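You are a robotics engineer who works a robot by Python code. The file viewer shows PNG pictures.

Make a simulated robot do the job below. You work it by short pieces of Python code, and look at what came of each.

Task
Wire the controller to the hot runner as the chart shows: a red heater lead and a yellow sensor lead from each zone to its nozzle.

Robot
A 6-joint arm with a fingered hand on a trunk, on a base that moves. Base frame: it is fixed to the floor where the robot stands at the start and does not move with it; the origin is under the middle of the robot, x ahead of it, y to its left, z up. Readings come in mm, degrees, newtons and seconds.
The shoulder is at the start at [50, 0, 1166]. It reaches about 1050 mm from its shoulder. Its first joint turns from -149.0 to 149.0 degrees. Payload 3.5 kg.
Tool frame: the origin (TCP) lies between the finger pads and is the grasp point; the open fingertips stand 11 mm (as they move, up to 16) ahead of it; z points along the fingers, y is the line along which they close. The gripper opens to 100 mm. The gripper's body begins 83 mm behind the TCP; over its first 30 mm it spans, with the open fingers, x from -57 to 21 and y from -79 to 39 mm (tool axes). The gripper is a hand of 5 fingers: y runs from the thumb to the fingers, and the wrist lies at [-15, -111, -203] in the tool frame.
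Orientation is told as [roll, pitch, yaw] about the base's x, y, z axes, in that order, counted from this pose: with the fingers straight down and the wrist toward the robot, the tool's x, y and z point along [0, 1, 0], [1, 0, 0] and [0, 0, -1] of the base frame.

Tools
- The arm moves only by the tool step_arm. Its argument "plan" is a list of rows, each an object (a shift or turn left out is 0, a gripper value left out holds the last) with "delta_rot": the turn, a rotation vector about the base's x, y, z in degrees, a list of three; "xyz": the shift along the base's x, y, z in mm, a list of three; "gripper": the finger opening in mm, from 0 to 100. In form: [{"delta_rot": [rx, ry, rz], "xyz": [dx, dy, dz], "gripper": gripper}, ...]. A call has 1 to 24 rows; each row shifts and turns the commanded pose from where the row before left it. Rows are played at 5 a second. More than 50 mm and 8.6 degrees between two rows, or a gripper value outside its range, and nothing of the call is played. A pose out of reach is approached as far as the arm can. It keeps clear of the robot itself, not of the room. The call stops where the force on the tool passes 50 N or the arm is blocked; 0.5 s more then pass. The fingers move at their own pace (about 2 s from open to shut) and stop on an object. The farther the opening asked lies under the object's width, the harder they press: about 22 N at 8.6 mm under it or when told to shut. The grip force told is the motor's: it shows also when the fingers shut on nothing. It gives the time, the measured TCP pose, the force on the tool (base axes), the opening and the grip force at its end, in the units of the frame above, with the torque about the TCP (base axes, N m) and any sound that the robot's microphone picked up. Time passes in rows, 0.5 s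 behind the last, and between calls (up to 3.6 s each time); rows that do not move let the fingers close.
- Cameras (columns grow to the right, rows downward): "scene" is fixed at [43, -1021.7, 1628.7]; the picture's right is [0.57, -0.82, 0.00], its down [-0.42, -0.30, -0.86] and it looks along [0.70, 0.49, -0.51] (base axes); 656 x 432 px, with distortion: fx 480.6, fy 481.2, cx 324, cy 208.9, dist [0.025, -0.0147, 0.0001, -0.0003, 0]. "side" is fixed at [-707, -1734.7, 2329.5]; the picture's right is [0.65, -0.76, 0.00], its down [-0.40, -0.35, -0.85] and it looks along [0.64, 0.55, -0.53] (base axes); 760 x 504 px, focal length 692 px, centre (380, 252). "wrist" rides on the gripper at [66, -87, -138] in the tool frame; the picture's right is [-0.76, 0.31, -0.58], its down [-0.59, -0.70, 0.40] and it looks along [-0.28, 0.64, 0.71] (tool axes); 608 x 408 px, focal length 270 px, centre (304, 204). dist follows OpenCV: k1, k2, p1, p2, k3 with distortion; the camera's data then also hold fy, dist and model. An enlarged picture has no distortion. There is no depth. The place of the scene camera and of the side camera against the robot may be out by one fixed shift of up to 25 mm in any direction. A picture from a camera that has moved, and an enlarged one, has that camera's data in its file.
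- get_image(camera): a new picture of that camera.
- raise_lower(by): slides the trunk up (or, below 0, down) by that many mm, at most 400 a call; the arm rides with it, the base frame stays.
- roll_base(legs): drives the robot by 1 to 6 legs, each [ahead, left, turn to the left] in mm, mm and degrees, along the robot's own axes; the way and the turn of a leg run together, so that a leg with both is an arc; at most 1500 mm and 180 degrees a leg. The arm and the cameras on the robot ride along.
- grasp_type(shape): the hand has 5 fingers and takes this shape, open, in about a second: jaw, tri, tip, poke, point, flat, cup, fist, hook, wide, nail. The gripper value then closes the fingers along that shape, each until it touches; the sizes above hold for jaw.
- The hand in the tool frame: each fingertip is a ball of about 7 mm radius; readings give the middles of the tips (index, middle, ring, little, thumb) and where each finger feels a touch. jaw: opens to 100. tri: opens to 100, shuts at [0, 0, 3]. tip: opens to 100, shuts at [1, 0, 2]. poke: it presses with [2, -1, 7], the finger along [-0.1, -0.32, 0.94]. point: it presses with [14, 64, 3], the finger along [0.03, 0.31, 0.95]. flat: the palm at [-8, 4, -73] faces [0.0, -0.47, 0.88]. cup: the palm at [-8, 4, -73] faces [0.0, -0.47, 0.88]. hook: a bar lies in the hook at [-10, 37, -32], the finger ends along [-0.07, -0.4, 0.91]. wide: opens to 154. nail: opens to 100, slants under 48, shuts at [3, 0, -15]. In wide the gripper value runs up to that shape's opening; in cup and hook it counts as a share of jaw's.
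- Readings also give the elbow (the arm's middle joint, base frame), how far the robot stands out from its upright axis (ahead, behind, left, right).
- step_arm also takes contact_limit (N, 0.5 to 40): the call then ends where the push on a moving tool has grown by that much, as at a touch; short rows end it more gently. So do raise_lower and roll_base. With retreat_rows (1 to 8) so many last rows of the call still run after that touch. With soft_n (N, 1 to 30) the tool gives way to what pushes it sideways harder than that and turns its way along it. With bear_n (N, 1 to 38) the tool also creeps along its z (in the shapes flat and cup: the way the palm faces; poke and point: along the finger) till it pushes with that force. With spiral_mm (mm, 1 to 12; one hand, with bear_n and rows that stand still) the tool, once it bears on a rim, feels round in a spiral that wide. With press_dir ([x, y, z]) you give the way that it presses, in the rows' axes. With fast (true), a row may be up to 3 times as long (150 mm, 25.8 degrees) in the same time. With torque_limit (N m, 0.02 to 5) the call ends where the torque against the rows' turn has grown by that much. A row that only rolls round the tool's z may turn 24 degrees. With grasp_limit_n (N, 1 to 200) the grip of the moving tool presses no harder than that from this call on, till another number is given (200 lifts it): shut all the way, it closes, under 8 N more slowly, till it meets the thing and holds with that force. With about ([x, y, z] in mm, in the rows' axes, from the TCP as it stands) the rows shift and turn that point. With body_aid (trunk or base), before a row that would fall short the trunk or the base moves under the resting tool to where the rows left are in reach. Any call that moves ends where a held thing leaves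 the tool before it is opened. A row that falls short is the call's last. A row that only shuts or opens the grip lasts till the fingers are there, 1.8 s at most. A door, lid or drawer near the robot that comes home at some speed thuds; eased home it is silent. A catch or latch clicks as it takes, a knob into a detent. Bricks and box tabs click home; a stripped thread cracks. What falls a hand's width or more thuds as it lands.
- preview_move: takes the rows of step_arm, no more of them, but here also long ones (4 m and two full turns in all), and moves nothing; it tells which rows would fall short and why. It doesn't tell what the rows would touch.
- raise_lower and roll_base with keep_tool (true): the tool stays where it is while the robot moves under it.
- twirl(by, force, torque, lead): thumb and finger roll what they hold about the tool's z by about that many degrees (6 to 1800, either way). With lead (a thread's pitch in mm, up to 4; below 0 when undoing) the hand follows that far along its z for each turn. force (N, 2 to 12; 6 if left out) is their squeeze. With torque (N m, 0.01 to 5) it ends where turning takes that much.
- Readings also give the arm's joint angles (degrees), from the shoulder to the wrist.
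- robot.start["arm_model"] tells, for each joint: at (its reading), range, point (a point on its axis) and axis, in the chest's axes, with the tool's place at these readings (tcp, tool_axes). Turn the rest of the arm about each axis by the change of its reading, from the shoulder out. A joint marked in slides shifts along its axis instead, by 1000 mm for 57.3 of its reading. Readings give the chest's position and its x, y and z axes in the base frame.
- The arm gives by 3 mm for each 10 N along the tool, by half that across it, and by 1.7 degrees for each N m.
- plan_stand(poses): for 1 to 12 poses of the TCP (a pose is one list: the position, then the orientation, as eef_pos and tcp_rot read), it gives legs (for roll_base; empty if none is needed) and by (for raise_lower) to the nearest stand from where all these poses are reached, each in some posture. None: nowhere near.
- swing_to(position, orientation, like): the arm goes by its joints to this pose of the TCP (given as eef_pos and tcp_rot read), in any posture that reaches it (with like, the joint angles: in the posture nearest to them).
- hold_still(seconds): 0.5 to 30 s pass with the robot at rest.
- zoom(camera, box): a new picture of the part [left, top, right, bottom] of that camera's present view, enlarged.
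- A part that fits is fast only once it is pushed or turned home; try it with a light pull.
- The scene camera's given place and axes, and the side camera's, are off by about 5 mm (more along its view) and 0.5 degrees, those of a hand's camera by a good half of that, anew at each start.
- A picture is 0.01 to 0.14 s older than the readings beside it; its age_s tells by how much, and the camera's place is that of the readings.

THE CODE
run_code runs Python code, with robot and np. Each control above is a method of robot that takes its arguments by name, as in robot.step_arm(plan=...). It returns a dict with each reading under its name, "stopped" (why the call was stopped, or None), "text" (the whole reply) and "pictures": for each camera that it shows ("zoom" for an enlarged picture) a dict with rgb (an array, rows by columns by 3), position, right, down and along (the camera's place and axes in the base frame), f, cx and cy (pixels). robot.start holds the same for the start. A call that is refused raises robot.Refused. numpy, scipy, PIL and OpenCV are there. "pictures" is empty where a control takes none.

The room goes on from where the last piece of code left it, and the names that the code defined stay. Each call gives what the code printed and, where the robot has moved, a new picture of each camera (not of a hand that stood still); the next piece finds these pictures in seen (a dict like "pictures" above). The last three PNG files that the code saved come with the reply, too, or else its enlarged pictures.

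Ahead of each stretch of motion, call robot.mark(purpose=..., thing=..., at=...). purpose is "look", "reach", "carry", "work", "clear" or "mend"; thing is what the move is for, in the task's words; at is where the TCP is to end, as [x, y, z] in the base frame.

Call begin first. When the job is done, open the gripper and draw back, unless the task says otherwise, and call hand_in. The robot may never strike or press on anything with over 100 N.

Request:
begin()

```text
The code runs in /workdir/runs/start0.
t: 0.0
eef_pos: [699.7, 315.1, 1247.2]
tcp_rot: [-0.1, -0.1, 0.0]
force: [-0.6, -0.1, 0.2]
moment: [0.02, -0.02, 0.01]
grip_width: 99.7
grasp_force: 0.0
shape: jaw
fingertips: [[5.5, 54.7, 0.3], [-10.7, 57.4, 3.7], [-27.6, 56.4, -0.4], [-42.5, 52.7, -21.3], [0.0, -57.7, 2.8]]
joint angles: [-29.0, 114.9, 0.0, 11.4, -17.1, -81.8, 26.4]
elbow: [508.2, 254.8, 1409.2]
trunk travel left (down, up): [-661.0, 49.0]
robot x, y, heading: [1.8, -0.1, -0.3]
stands out: [771.0, 310.0, 400.0, 310.0]
chest position: [-0.5, 1.6, 1165.1]
chest axes: [[1.0, 0.0, 0.0006], [0.0, 1.0, -0.0013], [-0.0006, 0.0013, 1.0]]
at 0 s; pictures: scene, wrist, side
```

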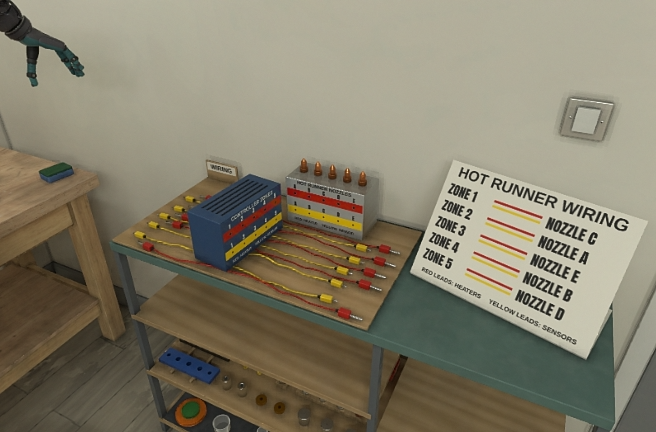

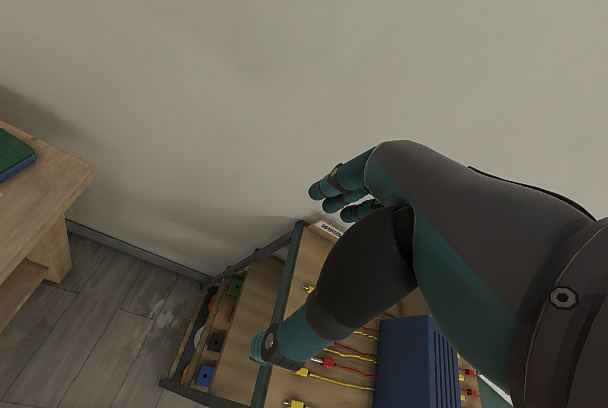

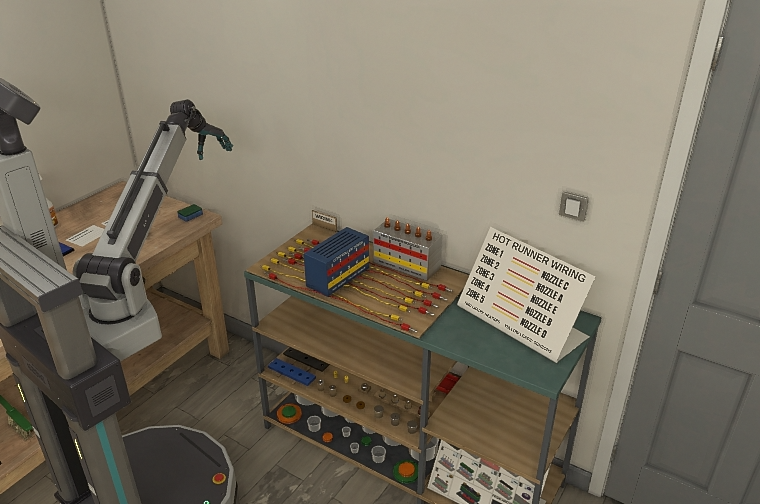

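```python
from PIL import Image
import json
print({k:v for k,v in robot.start.items() if k not in('pictures','text')})
def save(p,name):
    Image.fromarray(np.asarray(p['rgb']).astype(np.uint8)).save(name)
z1=robot.zoom(camera='scene',box=[110,130,420,340]); print(z1['text']); save(z1['pictures']['zoom'],'a.png')
z2=robot.zoom(camera='scene',box=[180,150,390,290]); save(z2['pictures']['zoom'],'b.png')
z3=robot.zoom(camera='side',box=[240,195,470,345]); save(z3['pictures']['zoom'],'c.png')
print({k:v for k,v in z1['pictures']['zoom'].items() if k!='rgb'}, z1['pictures']['zoom']['rgb'].shape)
```

```text
{'stopped': None, 't': 0.0, 'eef_pos': [699.7, 315.1, 1247.2], 'tcp_rot': [-0.1, -0.1, 0.0], 'force': [-0.6, -0.1, 0.2], 'moment': [0.02, -0.02, 0.01], 'grip_width': 99.7, 'grasp_force': 0.0, 'shape': 'jaw', 'fingertips': [[5.5, 54.7, 0.3], [-10.7, 57.4, 3.7], [-27.6, 56.4, -0.4], [-42.5, 52.7, -21.3], [0.0, -57.7, 2.8]], 'joint angles': [-29.0, 114.9, 0.0, 11.4, -17.1, -81.8, 26.4], 'elbow': [508.2, 254.8, 1409.2], 'trunk travel left (down, up)': [-661.0, 49.0], 'robot x, y, heading': [1.8, -0.1, -0.3], 'stands out': [771.0, 310.0, 400.0, 310.0], 'chest position': [-0.5, 1.6, 1165.1], 'chest axes': [[1.0, 0.0, 0.0006], [0.0, 1.0, -0.0013], [-0.0006, 0.0013, 1.0]], 'arm_model': {'at': [-28.96, 114.87, 0.0, 11.42, -17.1, -81.83, 26.35], 'range': [[-147.0, 147.0], [38.0, 138.0], [0.0, 0.0], [0.0, 19.0], [-164.0, 164.0], [-115.0, 115.0], [-172.0, 172.0]], 'point': [[50.7, -1.4, -129.7], [50.7, -1.5, 0.3], [336.6, 156.4, 151.7], [510.7, 252.6, 243.9], [510.7, 252.6, 243.9], [590.1, 296.5, 286.0], [629.2, 296.6, 234.0]], 'axis': [[-0.0006, 0.0013, -1.0], [0.4842, -0.875, -0.0015], [0.0, 0.0, 0.0], [0.7941, 0.4388, 0.4206], [0.7941, 0.4388, 0.4206], [0.3548, -0.8965, 0.2654],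 [0.6013, 0.0014, -0.799]], 'slides': [False, False, False, True, False, False, False], 'tcp': [701.2, 311.8, 83.0], 'tool_axes': [[-0.0001, 1.0, 0.0017], [1.0, 0.0001, -0.0006], [-0.0006, 0.0017, -1.0]]}}
2.09 times; it has an f, cx and cy of its own
{'position': array([   43. , -1021.7,  1628.7]), 'right': array([ 0.575 , -0.8182,  0.    ]), 'down': array([-0.4201, -0.2952, -0.8581]), 'along': array([ 0.7021,  0.4934, -0.5134]), 'f': 1004.2, 'cx': 450.2, 'cy': 164.3, 'age_s': 0.096} (437, 656, 3)
at 0 s; pictures: a.png, b.png, c.png
```

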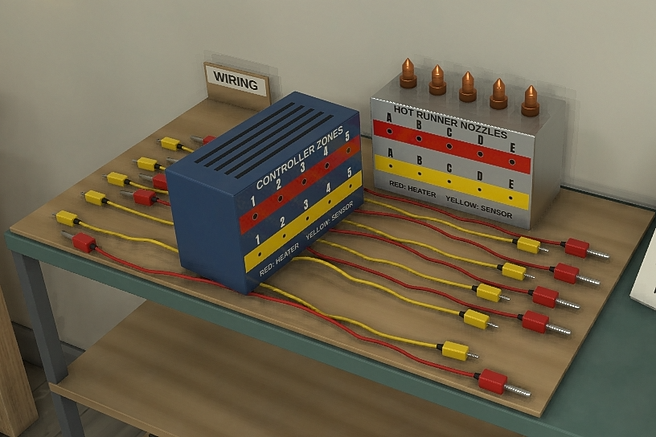

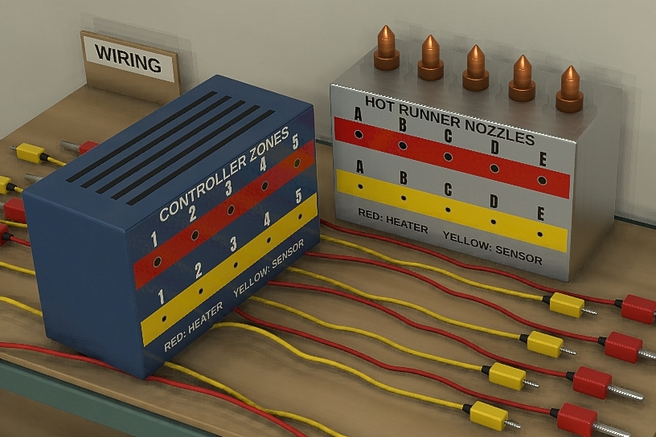

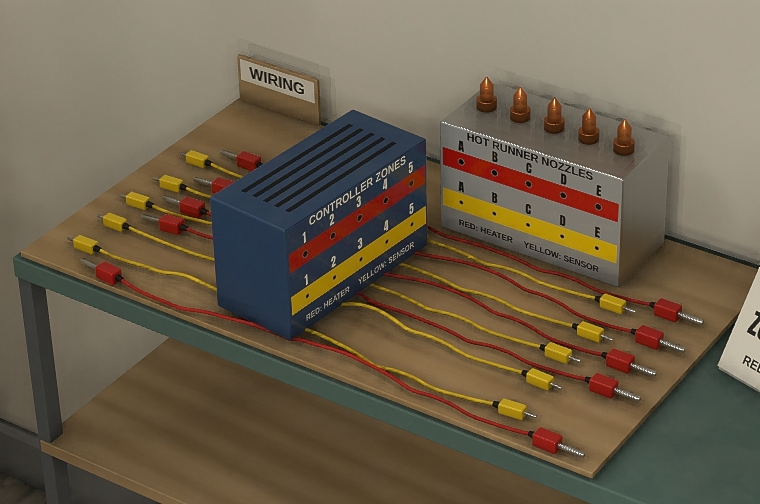

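```python
z1=robot.zoom(camera='scene',box=[115,180,235,270]); save(z1['pictures']['zoom'],'a.png')
z2=robot.zoom(camera='scene',box=[195,210,315,300]); save(z2['pictures']['zoom'],'b.png')
z3=robot.zoom(camera='scene',box=[290,230,410,330]); save(z3['pictures']['zoom'],'c.png')
for z in (z1,z2,z3): print({k:v for k,v in z['pictures']['zoom'].items() if k!='rgb'}, z['pictures']['zoom']['rgb'].shape)
```

```text
{'position': array([   43. , -1021.7,  1628.7]), 'right': array([ 0.575 , -0.8182,  0.    ]), 'down': array([-0.4201, -0.2952, -0.8581]), 'along': array([ 0.7021,  0.4934, -0.5134]), 'f': 2340.9, 'cx': 1051.1, 'cy': 140.3, 'age_s': 0.096} (437, 656, 3)
{'position': array([   43. , -1021.7,  1628.7]), 'right': array([ 0.575 , -0.8182,  0.    ]), 'down': array([-0.4201, -0.2952, -0.8581]), 'along': array([ 0.7021,  0.4934, -0.5134]), 'f': 2338.8, 'cx': 662.9, 'cy': -5.3, 'age_s': 0.096} (437, 656, 3)
{'position': array([   43. , -1021.7,  1628.7]), 'right': array([ 0.575 , -0.8182,  0.    ]), 'down': array([-0.4201, -0.2952, -0.8581]), 'along': array([ 0.7021,  0.4934, -0.5134]), 'f': 2107.6, 'cx': 214.1, 'cy': -92.3, 'age_s': 0.096} (437, 656, 3)
at 0 s; pictures: a.png, b.png, c.png
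```

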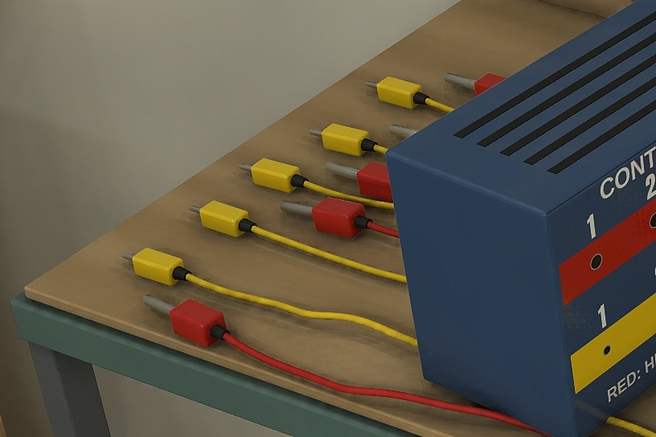

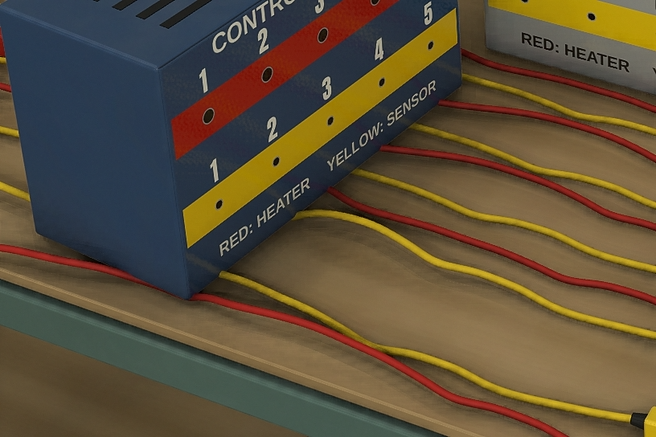

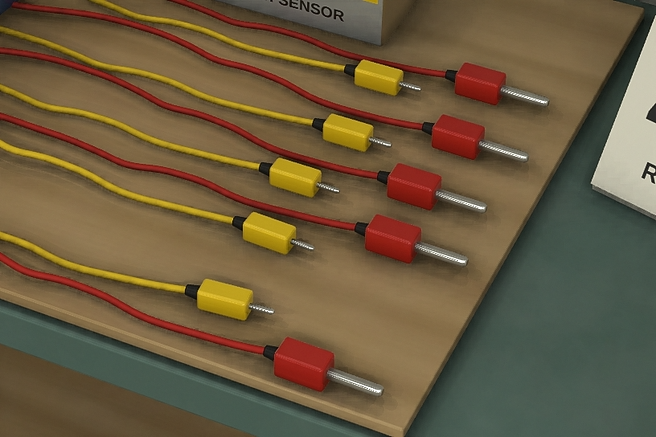

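```python
z4=robot.zoom(camera='side',box=[245,220,345,295]); save(z4['pictures']['zoom'],'a.png')
z5=robot.zoom(camera='side',box=[300,250,400,325]); save(z5['pictures']['zoom'],'b.png')
z6=robot.zoom(camera='scene',box=[400,150,656,370]); save(z6['pictures']['zoom'],'c.png')
for z in (z4,z5,z6): print({k:v for k,v in z['pictures']['zoom'].items() if k!='rgb'}, z['pictures']['zoom']['rgb'].shape)
```

```text
{'position': array([ -707. , -1734.7,  2329.5]), 'right': array([ 0.6537, -0.7567,  0.    ]), 'down': array([-0.4021, -0.3474, -0.8471]), 'along': array([ 0.641 ,  0.5538, -0.5314]), 'f': 4652.7, 'cx': 951.2, 'cy': 215.0, 'age_s': 0.099} (504, 760, 3)
{'position': array([ -707. , -1734.7,  2329.5]), 'right': array([ 0.6537, -0.7567,  0.    ]), 'down': array([-0.4021, -0.3474, -0.8471]), 'along': array([ 0.641 ,  0.5538, -0.5314]), 'f': 4652.7, 'cx': 581.6, 'cy': 13.4, 'age_s': 0.099} (504, 760, 3)
{'position': array([   43. , -1021.7,  1628.7]), 'right': array([ 0.575 , -0.8182,  0.    ]), 'down': array([-0.4201, -0.2952, -0.8581]), 'along': array([ 0.7021,  0.4934, -0.5134]), 'f': 958.7, 'cx': -12.6, 'cy': 117.2, 'age_s': 0.096} (437, 656, 3)
at 0 s; pictures: a.png, b.png, c.png
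```

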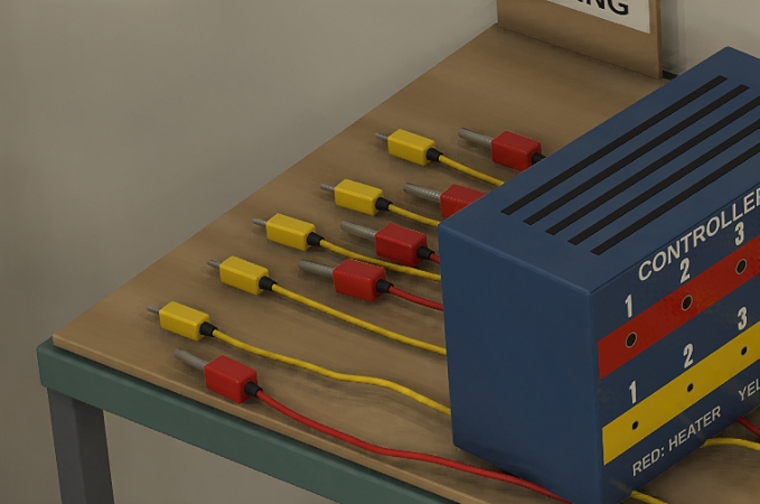

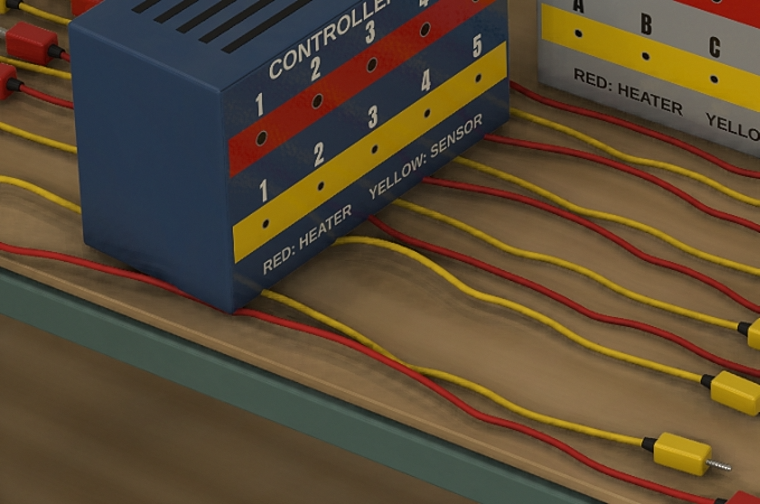

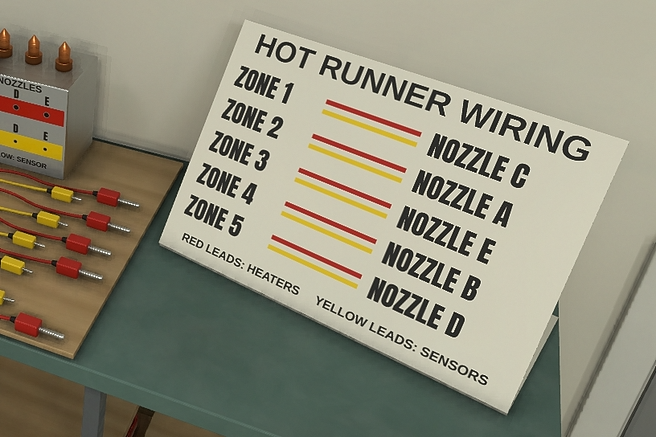

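```python
w1=robot.zoom(camera='wrist',box=[230,270,440,408]); save(w1['pictures']['zoom'],'a.png')
w2=robot.zoom(camera='wrist',box=[350,290,530,408]); save(w2['pictures']['zoom'],'b.png')
w3=robot.zoom(camera='wrist',box=[230,180,410,300]); save(w3['pictures']['zoom'],'c.png')
for z in (w1,w2,w3): print({k:v for k,v in z['pictures']['zoom'].items() if k!='rgb'}, z['pictures']['zoom']['rgb'].shape)
for k,p in robot.start['pictures'].items(): print(k,{a:b for a,b in p.items() if a!='rgb'})
```

```text
{'position': array([ 613.3,  381.6, 1385.9]), 'right': array([ 0.3062, -0.7566,  0.5778]), 'down': array([-0.7029, -0.5891, -0.3988]), 'along': array([ 0.6421, -0.284 , -0.7122]), 'f': 780.9, 'cx': 214.2, 'cy': -182.6, 'age_s': 0.079} (408, 608, 3)
{'position': array([ 613.3,  381.6, 1385.9]), 'right': array([ 0.3062, -0.7566,  0.5778]), 'down': array([-0.7029, -0.5891, -0.3988]), 'along': array([ 0.6421, -0.284 , -0.7122]), 'f': 911.0, 'cx': -155.4, 'cy': -281.1, 'age_s': 0.079} (408, 608, 3)
{'position': array([ 613.3,  381.6, 1385.9]), 'right': array([ 0.3062, -0.7566,  0.5778]), 'down': array([-0.7029, -0.5891, -0.3988]), 'along': array([ 0.6421, -0.284 , -0.7122]), 'f': 911.0, 'cx': 250.0, 'cy': 82.4, 'age_s': 0.079} (408, 608, 3)
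scene {'position': array([   43. , -1021.7,  1628.7]), 'right': array([ 0.575 , -0.8182,  0.    ]), 'down': array([-0.4201, -0.2952, -0.8581]), 'along': array([ 0.7021,  0.4934, -0.5134]), 'f': 480.6, 'cx': 324.0, 'cy': 208.9, 'fy': 481.2, 'dist': array([ 0.025 , -0.0147,  0.0001, -0.0003,  0.    ]), 'model': 'radial', 'age_s': 0.096}
wrist {'position': array([ 613.3,  381.6, 1385.9]), 'right': array([ 0.3062, -0.7566,  0.5778]), 'down': array([-0.7029, -0.5891, -0.3988]), 'along': array([ 0.6421, -0.284 , -0.7122]), 'f': 269.7, 'cx': 304.0, 'cy': 204.0, 'age_s': 0.079}
side {'position': array([ -707. , -1734.7,  2329.5]), 'right': array([ 0.6537, -0.7567,  0.    ]), 'down': array([-0.4021, -0.3474, -0.8471]), 'along': array([ 0.641 ,  0.5538, -0.5314]), 'f': 692.4, 'cx': 380.0, 'cy': 252.0, 'age_s': 0.099}
at 0 s; pictures: a.png, b.png, c.png
```

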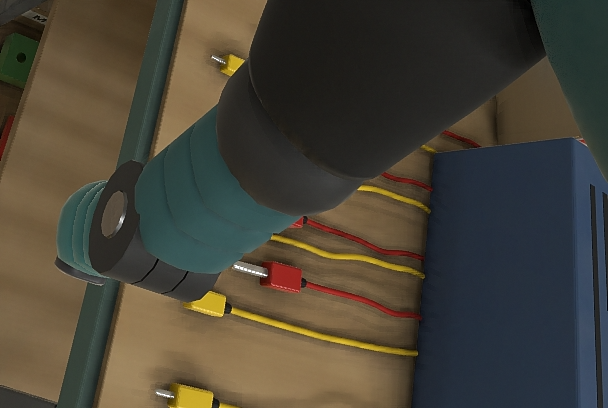

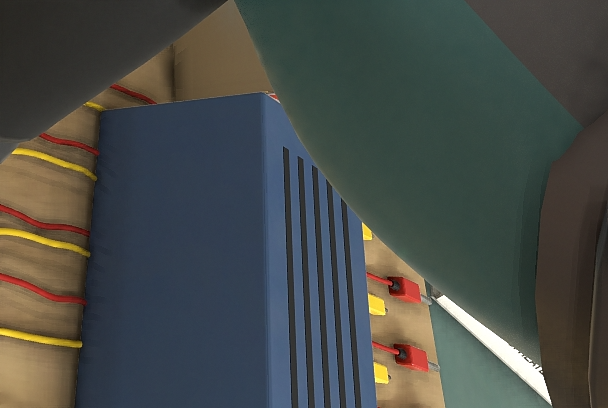

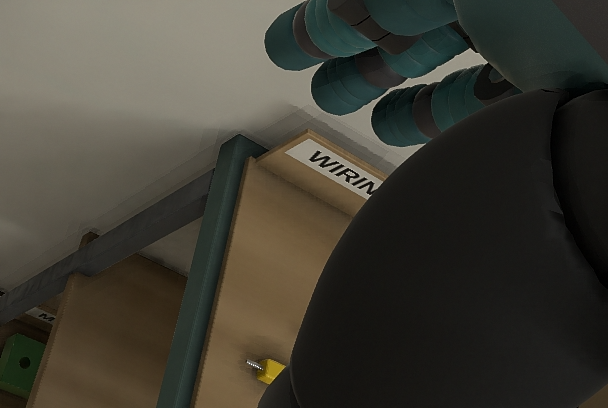

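```python
def Z(cam,box,name=None):
    p=robot.zoom(camera=cam,box=box)['pictures']['zoom']
    if name: save(p,name)
    return p
def ray(p,u,v):
    d=np.array(p['along'])+np.array(p['right'])*(u-p['cx'])/p['f']+np.array(p['down'])*(v-p['cy'])/p['f']
    return np.array(p['position'],float),d/np.linalg.norm(d)
def proj(p,X):
    d=np.asarray(X,float)-p['position']
    zz=d@p['along']
    return np.stack([p['cx']+p['f']*(d@p['right'])/zz,p['cy']+p['f']*(d@p['down'])/zz],-1)
def tri(*obs):
    A=np.zeros((3,3));b=np.zeros(3);rs=[]
    for p,u,v in obs:
        o,d=ray(p,u,v);M=np.eye(3)-np.outer(d,d);A+=M;b+=M@o;rs.append((o,M))
    X=np.linalg.solve(A,b)
    return X,[round(float(np.linalg.norm(M@(X-o))),1) for o,M in rs]
def onz(p,u,v,z):
    o,d=ray(p,u,v);return o+d*(z-o[2])/d[2]
np.set_printoptions(precision=1,suppress=True,linewidth=160)
S0=Z('scene',[110,130,420,340]); D0=Z('side',[240,195,470,345])
W1=w1['pictures']['zoom'];W2=w2['pictures']['zoom'];W3=w3['pictures']['zoom']
SL=z1['pictures']['zoom'];SM=z2['pictures']['zoom'];SR=z3['pictures']['zoom'];DL=z4['pictures']['zoom'];DM=z5['pictures']['zoom']
print('sign',tri((W3,308,130),(S0,205,62)),tri((W3,308,130),(D0,238,55)))
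print('boardBL',tri((W3,250,157),(S0,208,98)),tri((W3,250,157),(D0,240,100)))
print('ctrl top',tri((W2,263,92),(S0,295,91)),tri((W2,263,92),(D0,352,110)))
print('ytip5',tri((W1,212,58),(SL,366,83)),tri((W1,212,58),(DL,376,136)))
print('ytip1',tri((W1,155,392),(SL,123,256)),tri((W1,155,392),(DL,149,310)))
print('red2 boot',tri((W1,304,283),(SL,368,224)),tri((W1,304,283),(DL,388,288)))
```

```text
sign (array([1017.9,  147.2,  938.7]), [2.5, 2.5]) (array([1026.7,  143.3,  935.1]), [6.6, 6.6])
boardBL (array([1018.2,  151.9,  873. ]), [1.9, 1.9]) (array([1028.6,  147.2,  867.5]), [6.8, 6.8])
ctrl top (array([ 916.1, -150.6, 1015.3]), [1.8, 1.8]) (array([ 921.8, -156.2, 1014.6]), [5.8, 5.8])
ytip5 (array([869.4, 102.1, 881.1]), [0.2, 0.2]) (array([877.2,  97.1, 877.8]), [5.6, 5.6])
ytip1 (array([659.3,  63.7, 877.8]), [3.4, 3.4]) (array([666. ,  58.8, 876.3]), [3.8, 3.8])
red2 boot (array([758.9, -29.7, 881.2]), [1.9, 1.9]) (array([764.9, -34. , 881. ]), [4.2, 4.2])
at 0 s; pictures: 014_zoom.png, 015_zoom.png
```

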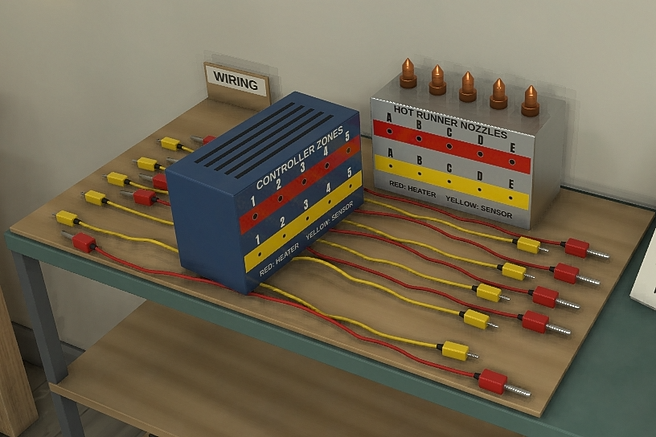

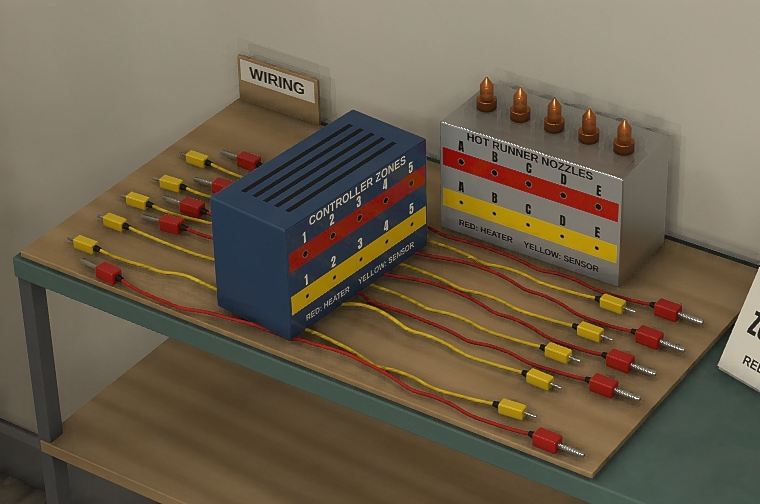

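```python
zb=870
for n,(u,v) in dict(BL=(208,98),FL=(7,229),FR=(541,416),BR=(655,213),c_fl=(181,266),c_fr=(248,294),c_br=(365,202),h_fl=(375,191),h_fr=(528,229),h_br=(560,196)).items():
    print(n,onz(S0,u,v,zb))
zp=878
print('right')
for n,pts in dict(r1=[(272,353),(383,391)],y1=[(191,292),(273,311)],y2=[(238,223),(313,247)],r2=[(360,229),(467,262)],y3=[(264,169),(339,190)],r3=[(383,177),(486,208)],y4=[(318,124),(391,144)],r4=[(427,128),(527,158)],y5=[(349,69),(420,88)],r5=[(451,75),(549,103)]).items():
    a,b=[onz(SR,u,v,zp) for u,v in pts]; print(n,a,b,np.linalg.norm(a-b).round(1),np.degrees(np.arctan2(*(b-a)[[1,0]])).round(1))
print('left')
for n,pts in dict(r1=[(222,333),(145,298)],y1=[(183,274),(123,256)],y2=[(249,226),(190,207)],r2=[(364,223),(282,205)],y3=[(300,181),(239,167)],y4=[(370,146),(310,132)],y5=[(422,99),(366,83)]).items():
    a,b=[onz(SL,u,v,zp) for u,v in pts]; print(n,a,b,np.linalg.norm(a-b).round(1),np.degrees(np.arctan2(*(b-a)[[1,0]])).round(1))
SC=Z('scene',[215,185,295,265],'a.png'); SH=Z('scene',[280,165,380,245],'b.png')
import cv2
xs=np.arange(1080,540,-0.75); ys=np.arange(200,-700,-0.75)
G=np.stack([*np.meshgrid(xs,ys,indexing='ij'),np.full((len(xs),len(ys)),875.)],-1)
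uv=proj(S0,G).astype(np.float32)
im=cv2.remap(np.asarray(S0['rgb']).astype(np.uint8),uv[...,0],uv[...,1],cv2.INTER_CUBIC)
Image.fromarray(im).save('c.png')
```

```text
BL [1025.   158.1  870. ]
FL [605.   92.9 870. ]
FR [ 718.7 -661.9  870. ]
BR [1135.2 -594.9  870. ]
c_fl [ 681.8 -158.7  870. ]
c_fr [ 689.7 -268.1  870. ]
c_br [ 929.5 -254.5  870. ]
h_fl [ 959.7 -248.   870. ]
h_fr [1003.  -473.4  870. ]
h_br [1098.2 -467.8  870. ]
right
r1 [ 722.8 -580.2  878. ] [ 732. -641.  878.] 61.5 -81.4
y1 [ 736.9 -519.   878. ] [ 749.6 -563.   878. ] 45.7 -73.9
y2 [ 798.4 -507.1  878. ] [ 805.1 -552.2  878. ] 45.6 -81.5
r2 [ 832.9 -565.2  878. ] [ 842.6 -627.2  878. ] 62.8 -81.1
y3 [ 846.8 -491.9  878. ] [ 855.3 -537.4  878. ] 46.3 -79.4
r3 [ 879.8 -551.7  878. ] [ 889.1 -613.3  878. ] 62.4 -81.5
y4 [ 900.9 -494.   878. ] [ 909.  -539.4  878. ] 46.1 -79.8
r4 [ 934.6 -548.8  878. ] [ 942.9 -610.7  878. ] 62.4 -82.4
y5 [ 959.2 -479.2  878. ] [ 967.1 -525.1  878. ] 46.5 -80.3
r5 [ 989.8 -533.7  878. ] [ 998.3 -596.2  878. ] 63.1 -82.2
left
r1 [639.2 -46.3 878. ] [636.   16.8 878. ] 63.2 92.9
y1 [663.5  19.4 878. ] [655.3  63.1 878. ] 44.5 100.6
y2 [717.8  29.6 878. ] [711.   75.3 878. ] 46.2 98.4
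r2 [758.9 -23.3 878. ] [744.   32.2 878. ] 57.4 105.0
y3 [768.1  45.1 878. ] [757.3  88.7 878. ] 44.9 103.9
y4 [820.3  42.5 878. ] [810.2  86.6 878. ] 45.3 103.0
y5 [879.2  60.8 878. ] [872.5 106.6 878. ] 46.3 98.2
at 0 s; pictures: a.png, b.png, c.png
```

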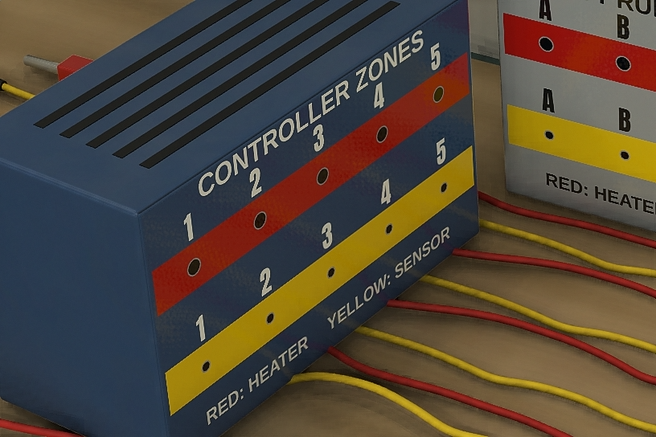

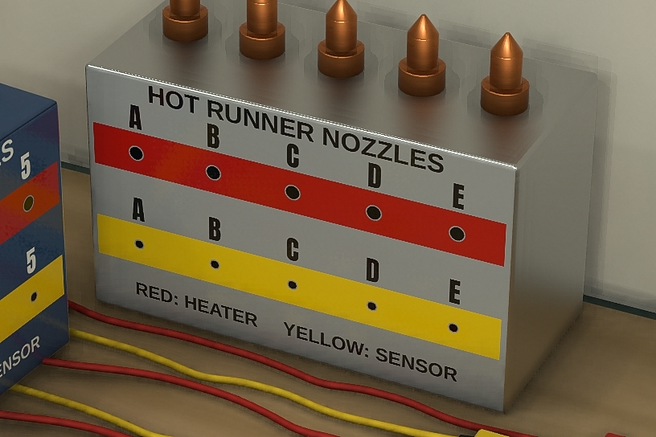

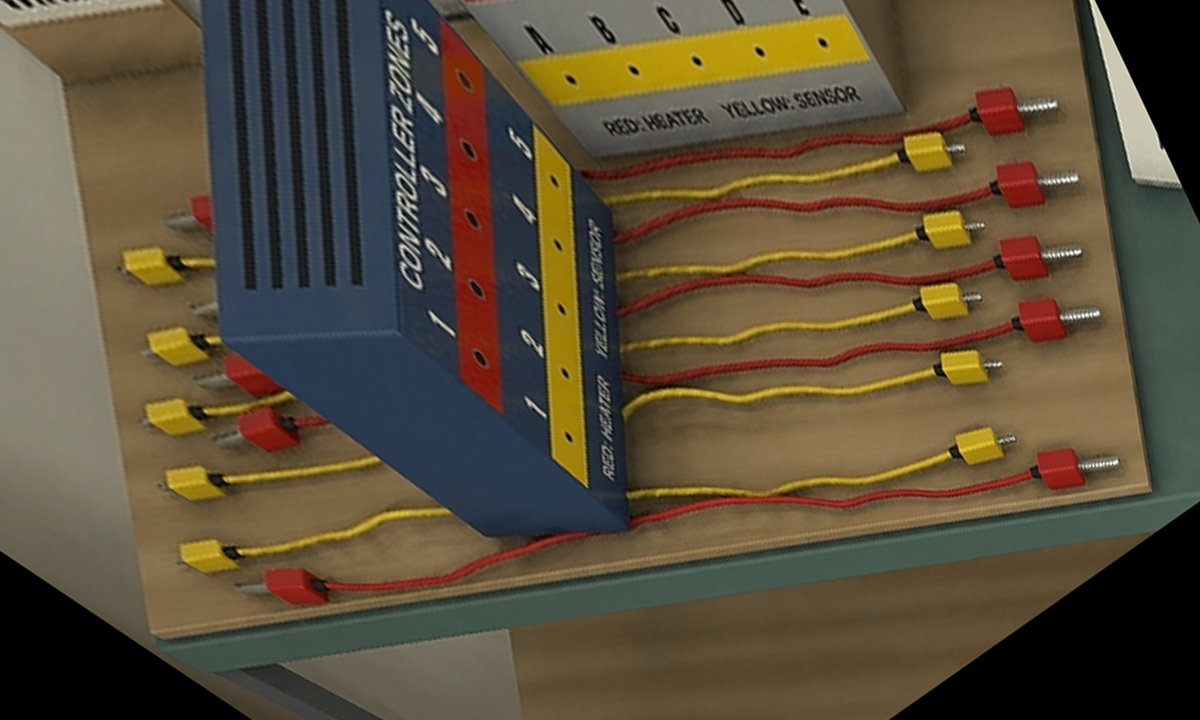

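```python
a=Z('scene',[195,240,255,280],'a.png'); b=Z('scene',[235,215,295,260],'b.png'); c=Z('wrist',[350,310,410,400],'c.png')
for p in (a,b,c): print(p['f'],p['cx'],p['cy'],p['rgb'].shape)
for n in 'abc':
    im=Image.open(n+'.png'); im.resize((im.width*2,im.height*2),Image.LANCZOS).save(n+'.png')
```

```text
5253.9 1408.2 -338.6 (437, 656, 3)
4677.7 901.6 -59.3 (437, 656, 3)
1222.7 -40.5 -480.5 (408, 608, 3)
at 0 s; pictures: a.png, b.png, c.png
```

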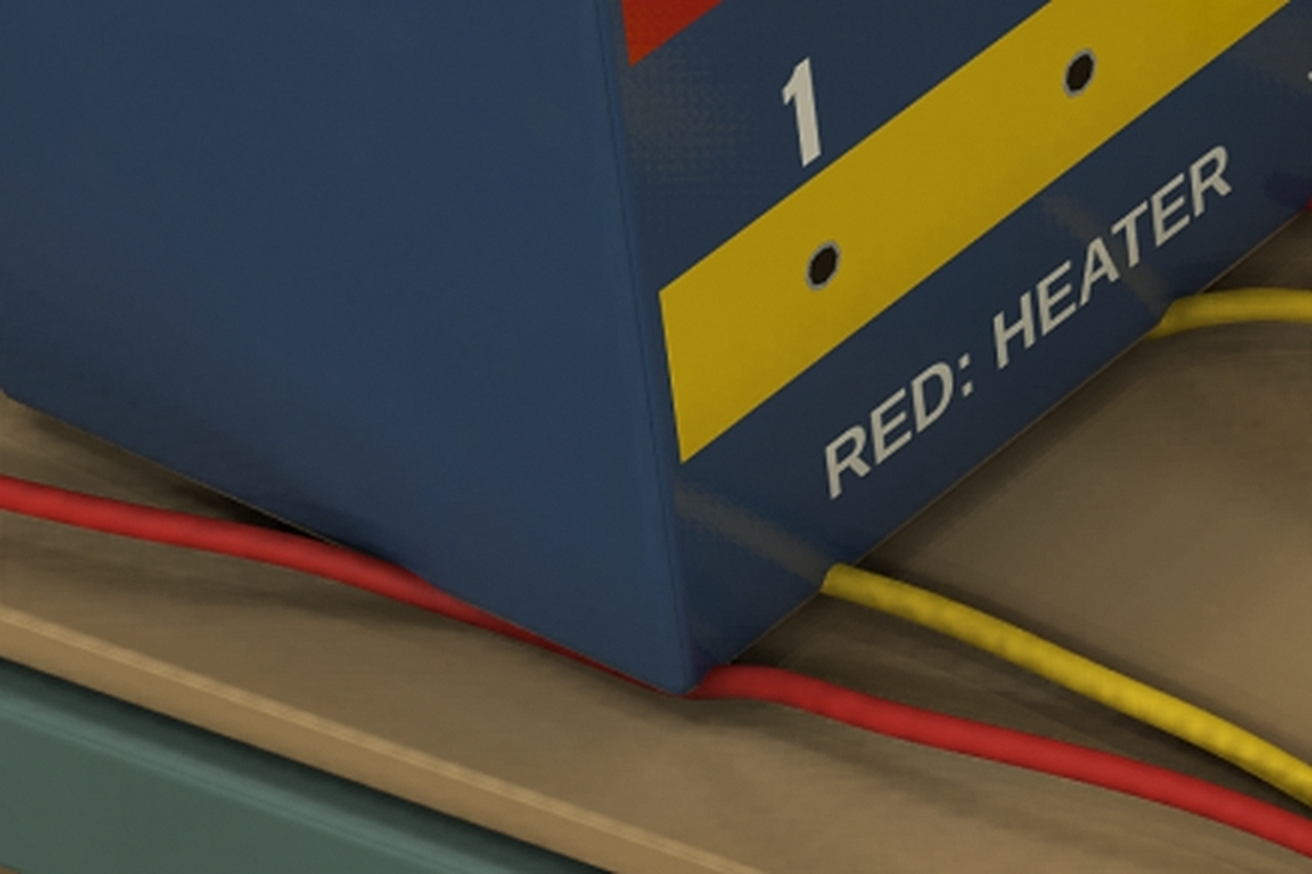

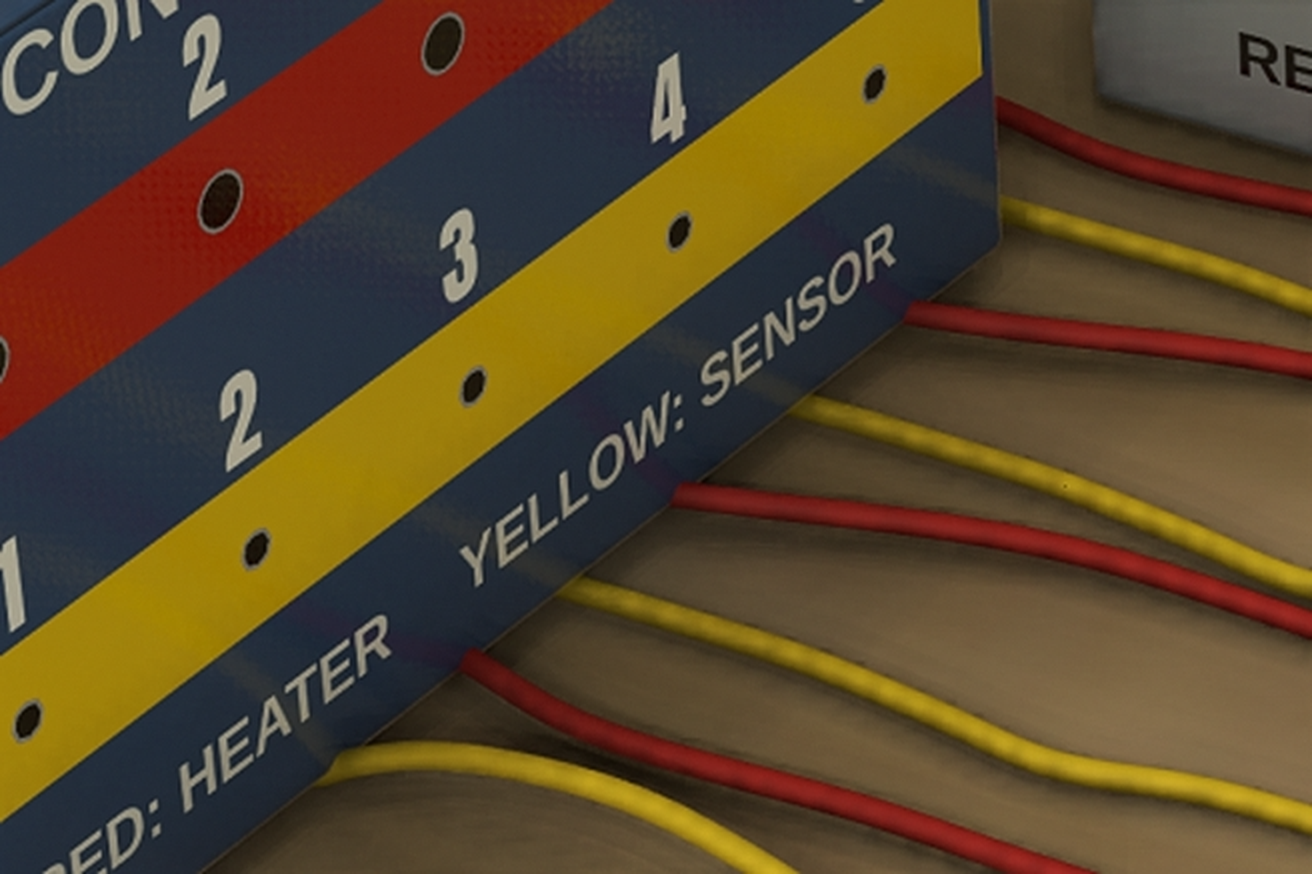

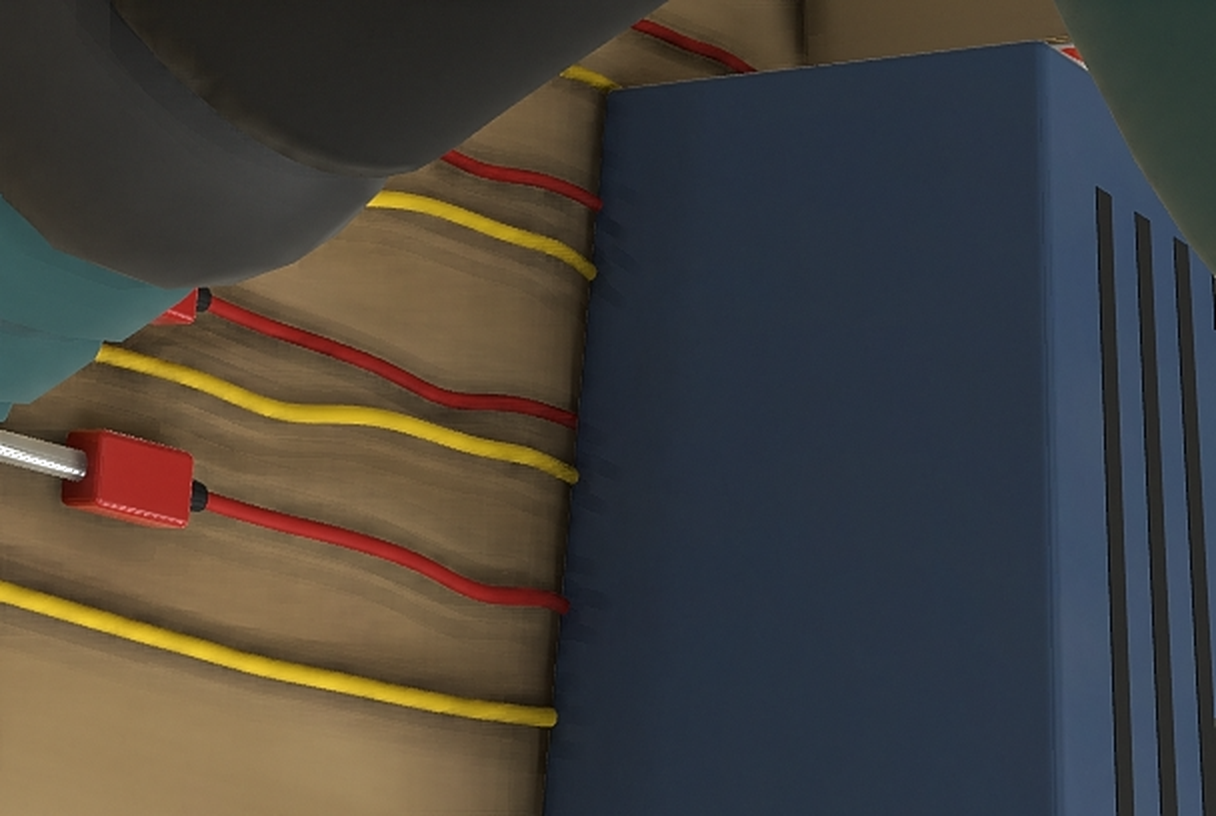

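```python
HS0=Z('scene',[0,0,120,100]); HD0=Z('side',[150,90,250,170])
robot.mark(purpose='reach',thing='yellow sensor lead, controller end',at=[660,40,880])
r=robot.grasp_type(shape='tip'); print(r['text'])
HS1=Z('scene',[0,0,120,100],'a.png'); HD1=Z('side',[150,90,250,170],'b.png')
save(HS0,'c.png')
for p in (HS0,HS1,HD1): print(p['f'],p['cx'],p['cy'])
```

```text
t: 0.9
eef_pos: [699.7, 315.3, 1247.0]
tcp_rot: [-0.1, -0.2, 0.0]
force: [0.4, -0.3, 0.4]
moment: [0.02, 0.03, -0.01]
grip_width: 99.8
grasp_force: 0.0
shape: tip
fingertips: [[-0.1, 54.5, 0.6], [-8.3, -11.1, -28.8], [-24.6, -15.0, -34.2], [-35.4, -12.6, -41.0], [0.0, -57.7, 2.8]]
joint angles: [-29.0, 114.8, 0.0, 11.4, -17.2, -81.8, 26.4]
elbow: [512.6, 254.4, 1406.3]
trunk travel left (down, up): [-661.0, 49.0]
robot x, y, heading: [1.8, -0.1, -0.3]
stands out: [764.0, 310.0, 400.0, 310.0]
chest position: [-0.6, 1.6, 1165.1]
chest axes: [[1.0, 0.0, 0.0006], [0.0, 1.0, -0.0013], [-0.0006, 0.0013, 1.0]]
2114.6 1474.5 911.5
2114.6 1474.5 911.5
4361.9 1514.0 1020.6
at 1 s; pictures: scene, wrist, side, a.png, b.png, c.png
```

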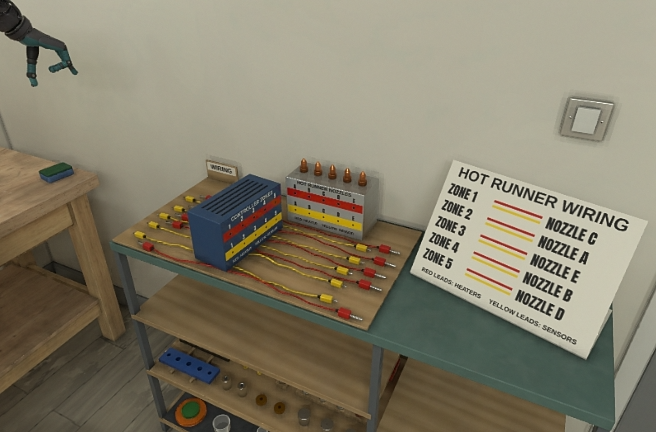

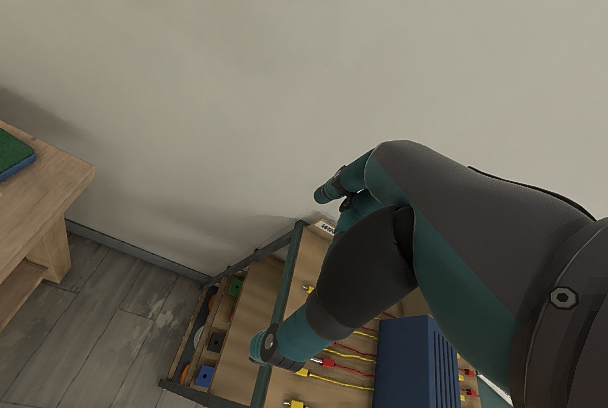

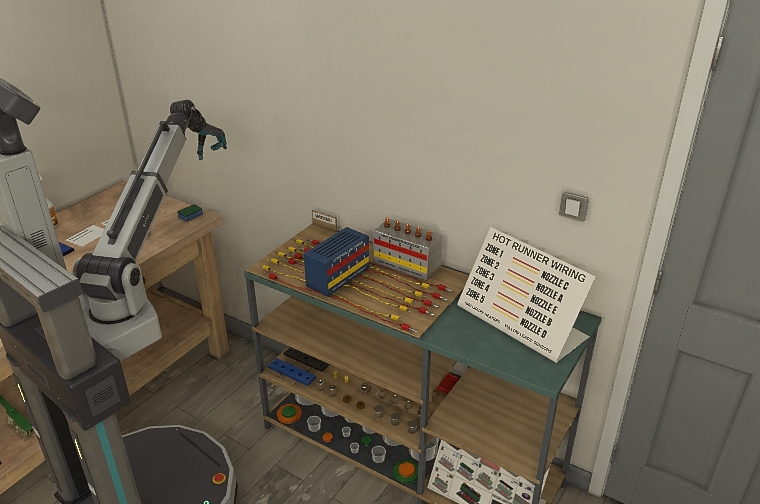

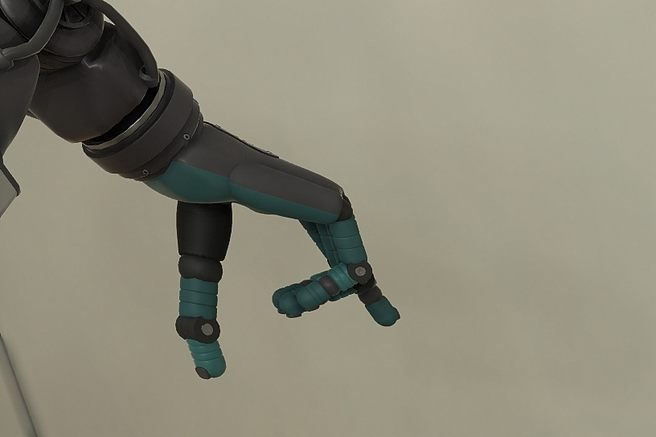

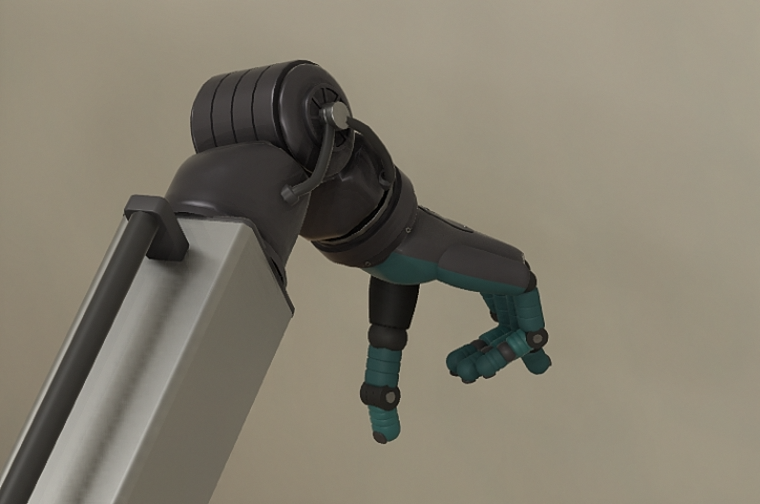

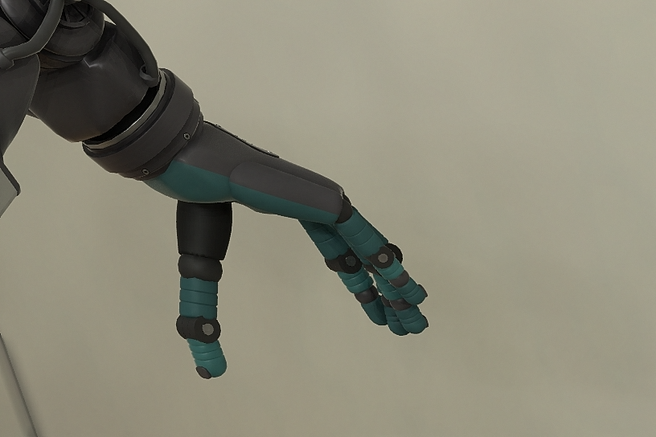

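```python
from scipy.spatial.transform import Rotation as Rot
from scipy.optimize import least_squares
from PIL import ImageDraw
R0=np.array([[0,1,0],[1,0,0],[0,0,-1.]]).T
def rpy2R(rpy): return Rot.from_euler('xyz',rpy,degrees=True).as_matrix()@R0
def R2rpy(R): return Rot.from_matrix(R@R0.T).as_euler('xyz',degrees=True)
def pose(r): return np.array(r['eef_pos'],float),rpy2R(r['tcp_rot'])
def mk(p,pts,name,scale=2,col=(0,255,0),rad=3,crop=None):
    im=Image.fromarray(np.asarray(p['rgb']).astype(np.uint8)); im=im.resize((im.width*scale,im.height*scale),Image.LANCZOS)
    d=ImageDraw.Draw(im)
    for X in pts:
        u,v=(proj(p,X)+0.0)*scale
        d.ellipse([u-rad,v-rad,u+rad,v+rad],outline=col)
    if crop: im=im.crop([c*scale for c in crop])
    im.save(name)
P,R=pose(r)
tips=[P+R@np.array(t) for t in r['fingertips']]
mk(HS1,tips,'a.png',crop=[100,150,500,420]); mk(HD1,tips,'b.png',crop=[300,200,620,480])
print([proj(HS1,t) for t in tips]); print([proj(HD1,t) for t in tips])
WH=Z('wrist',[220,130,460,400]); mk(WH,tips,'c.png')
```

```text
[array([405.7, 341.1]), array([300.8, 320.4]), array([306.7, 317.1]), array([317. , 307.7]), array([234.1, 388.2])]
[array([532. , 390.6]), array([446.4, 383.1]), array([457., 384.]), array([470.2, 376.9]), array([380.9, 453.4])]
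at 1 s; pictures: a.png, b.png, c.png
```

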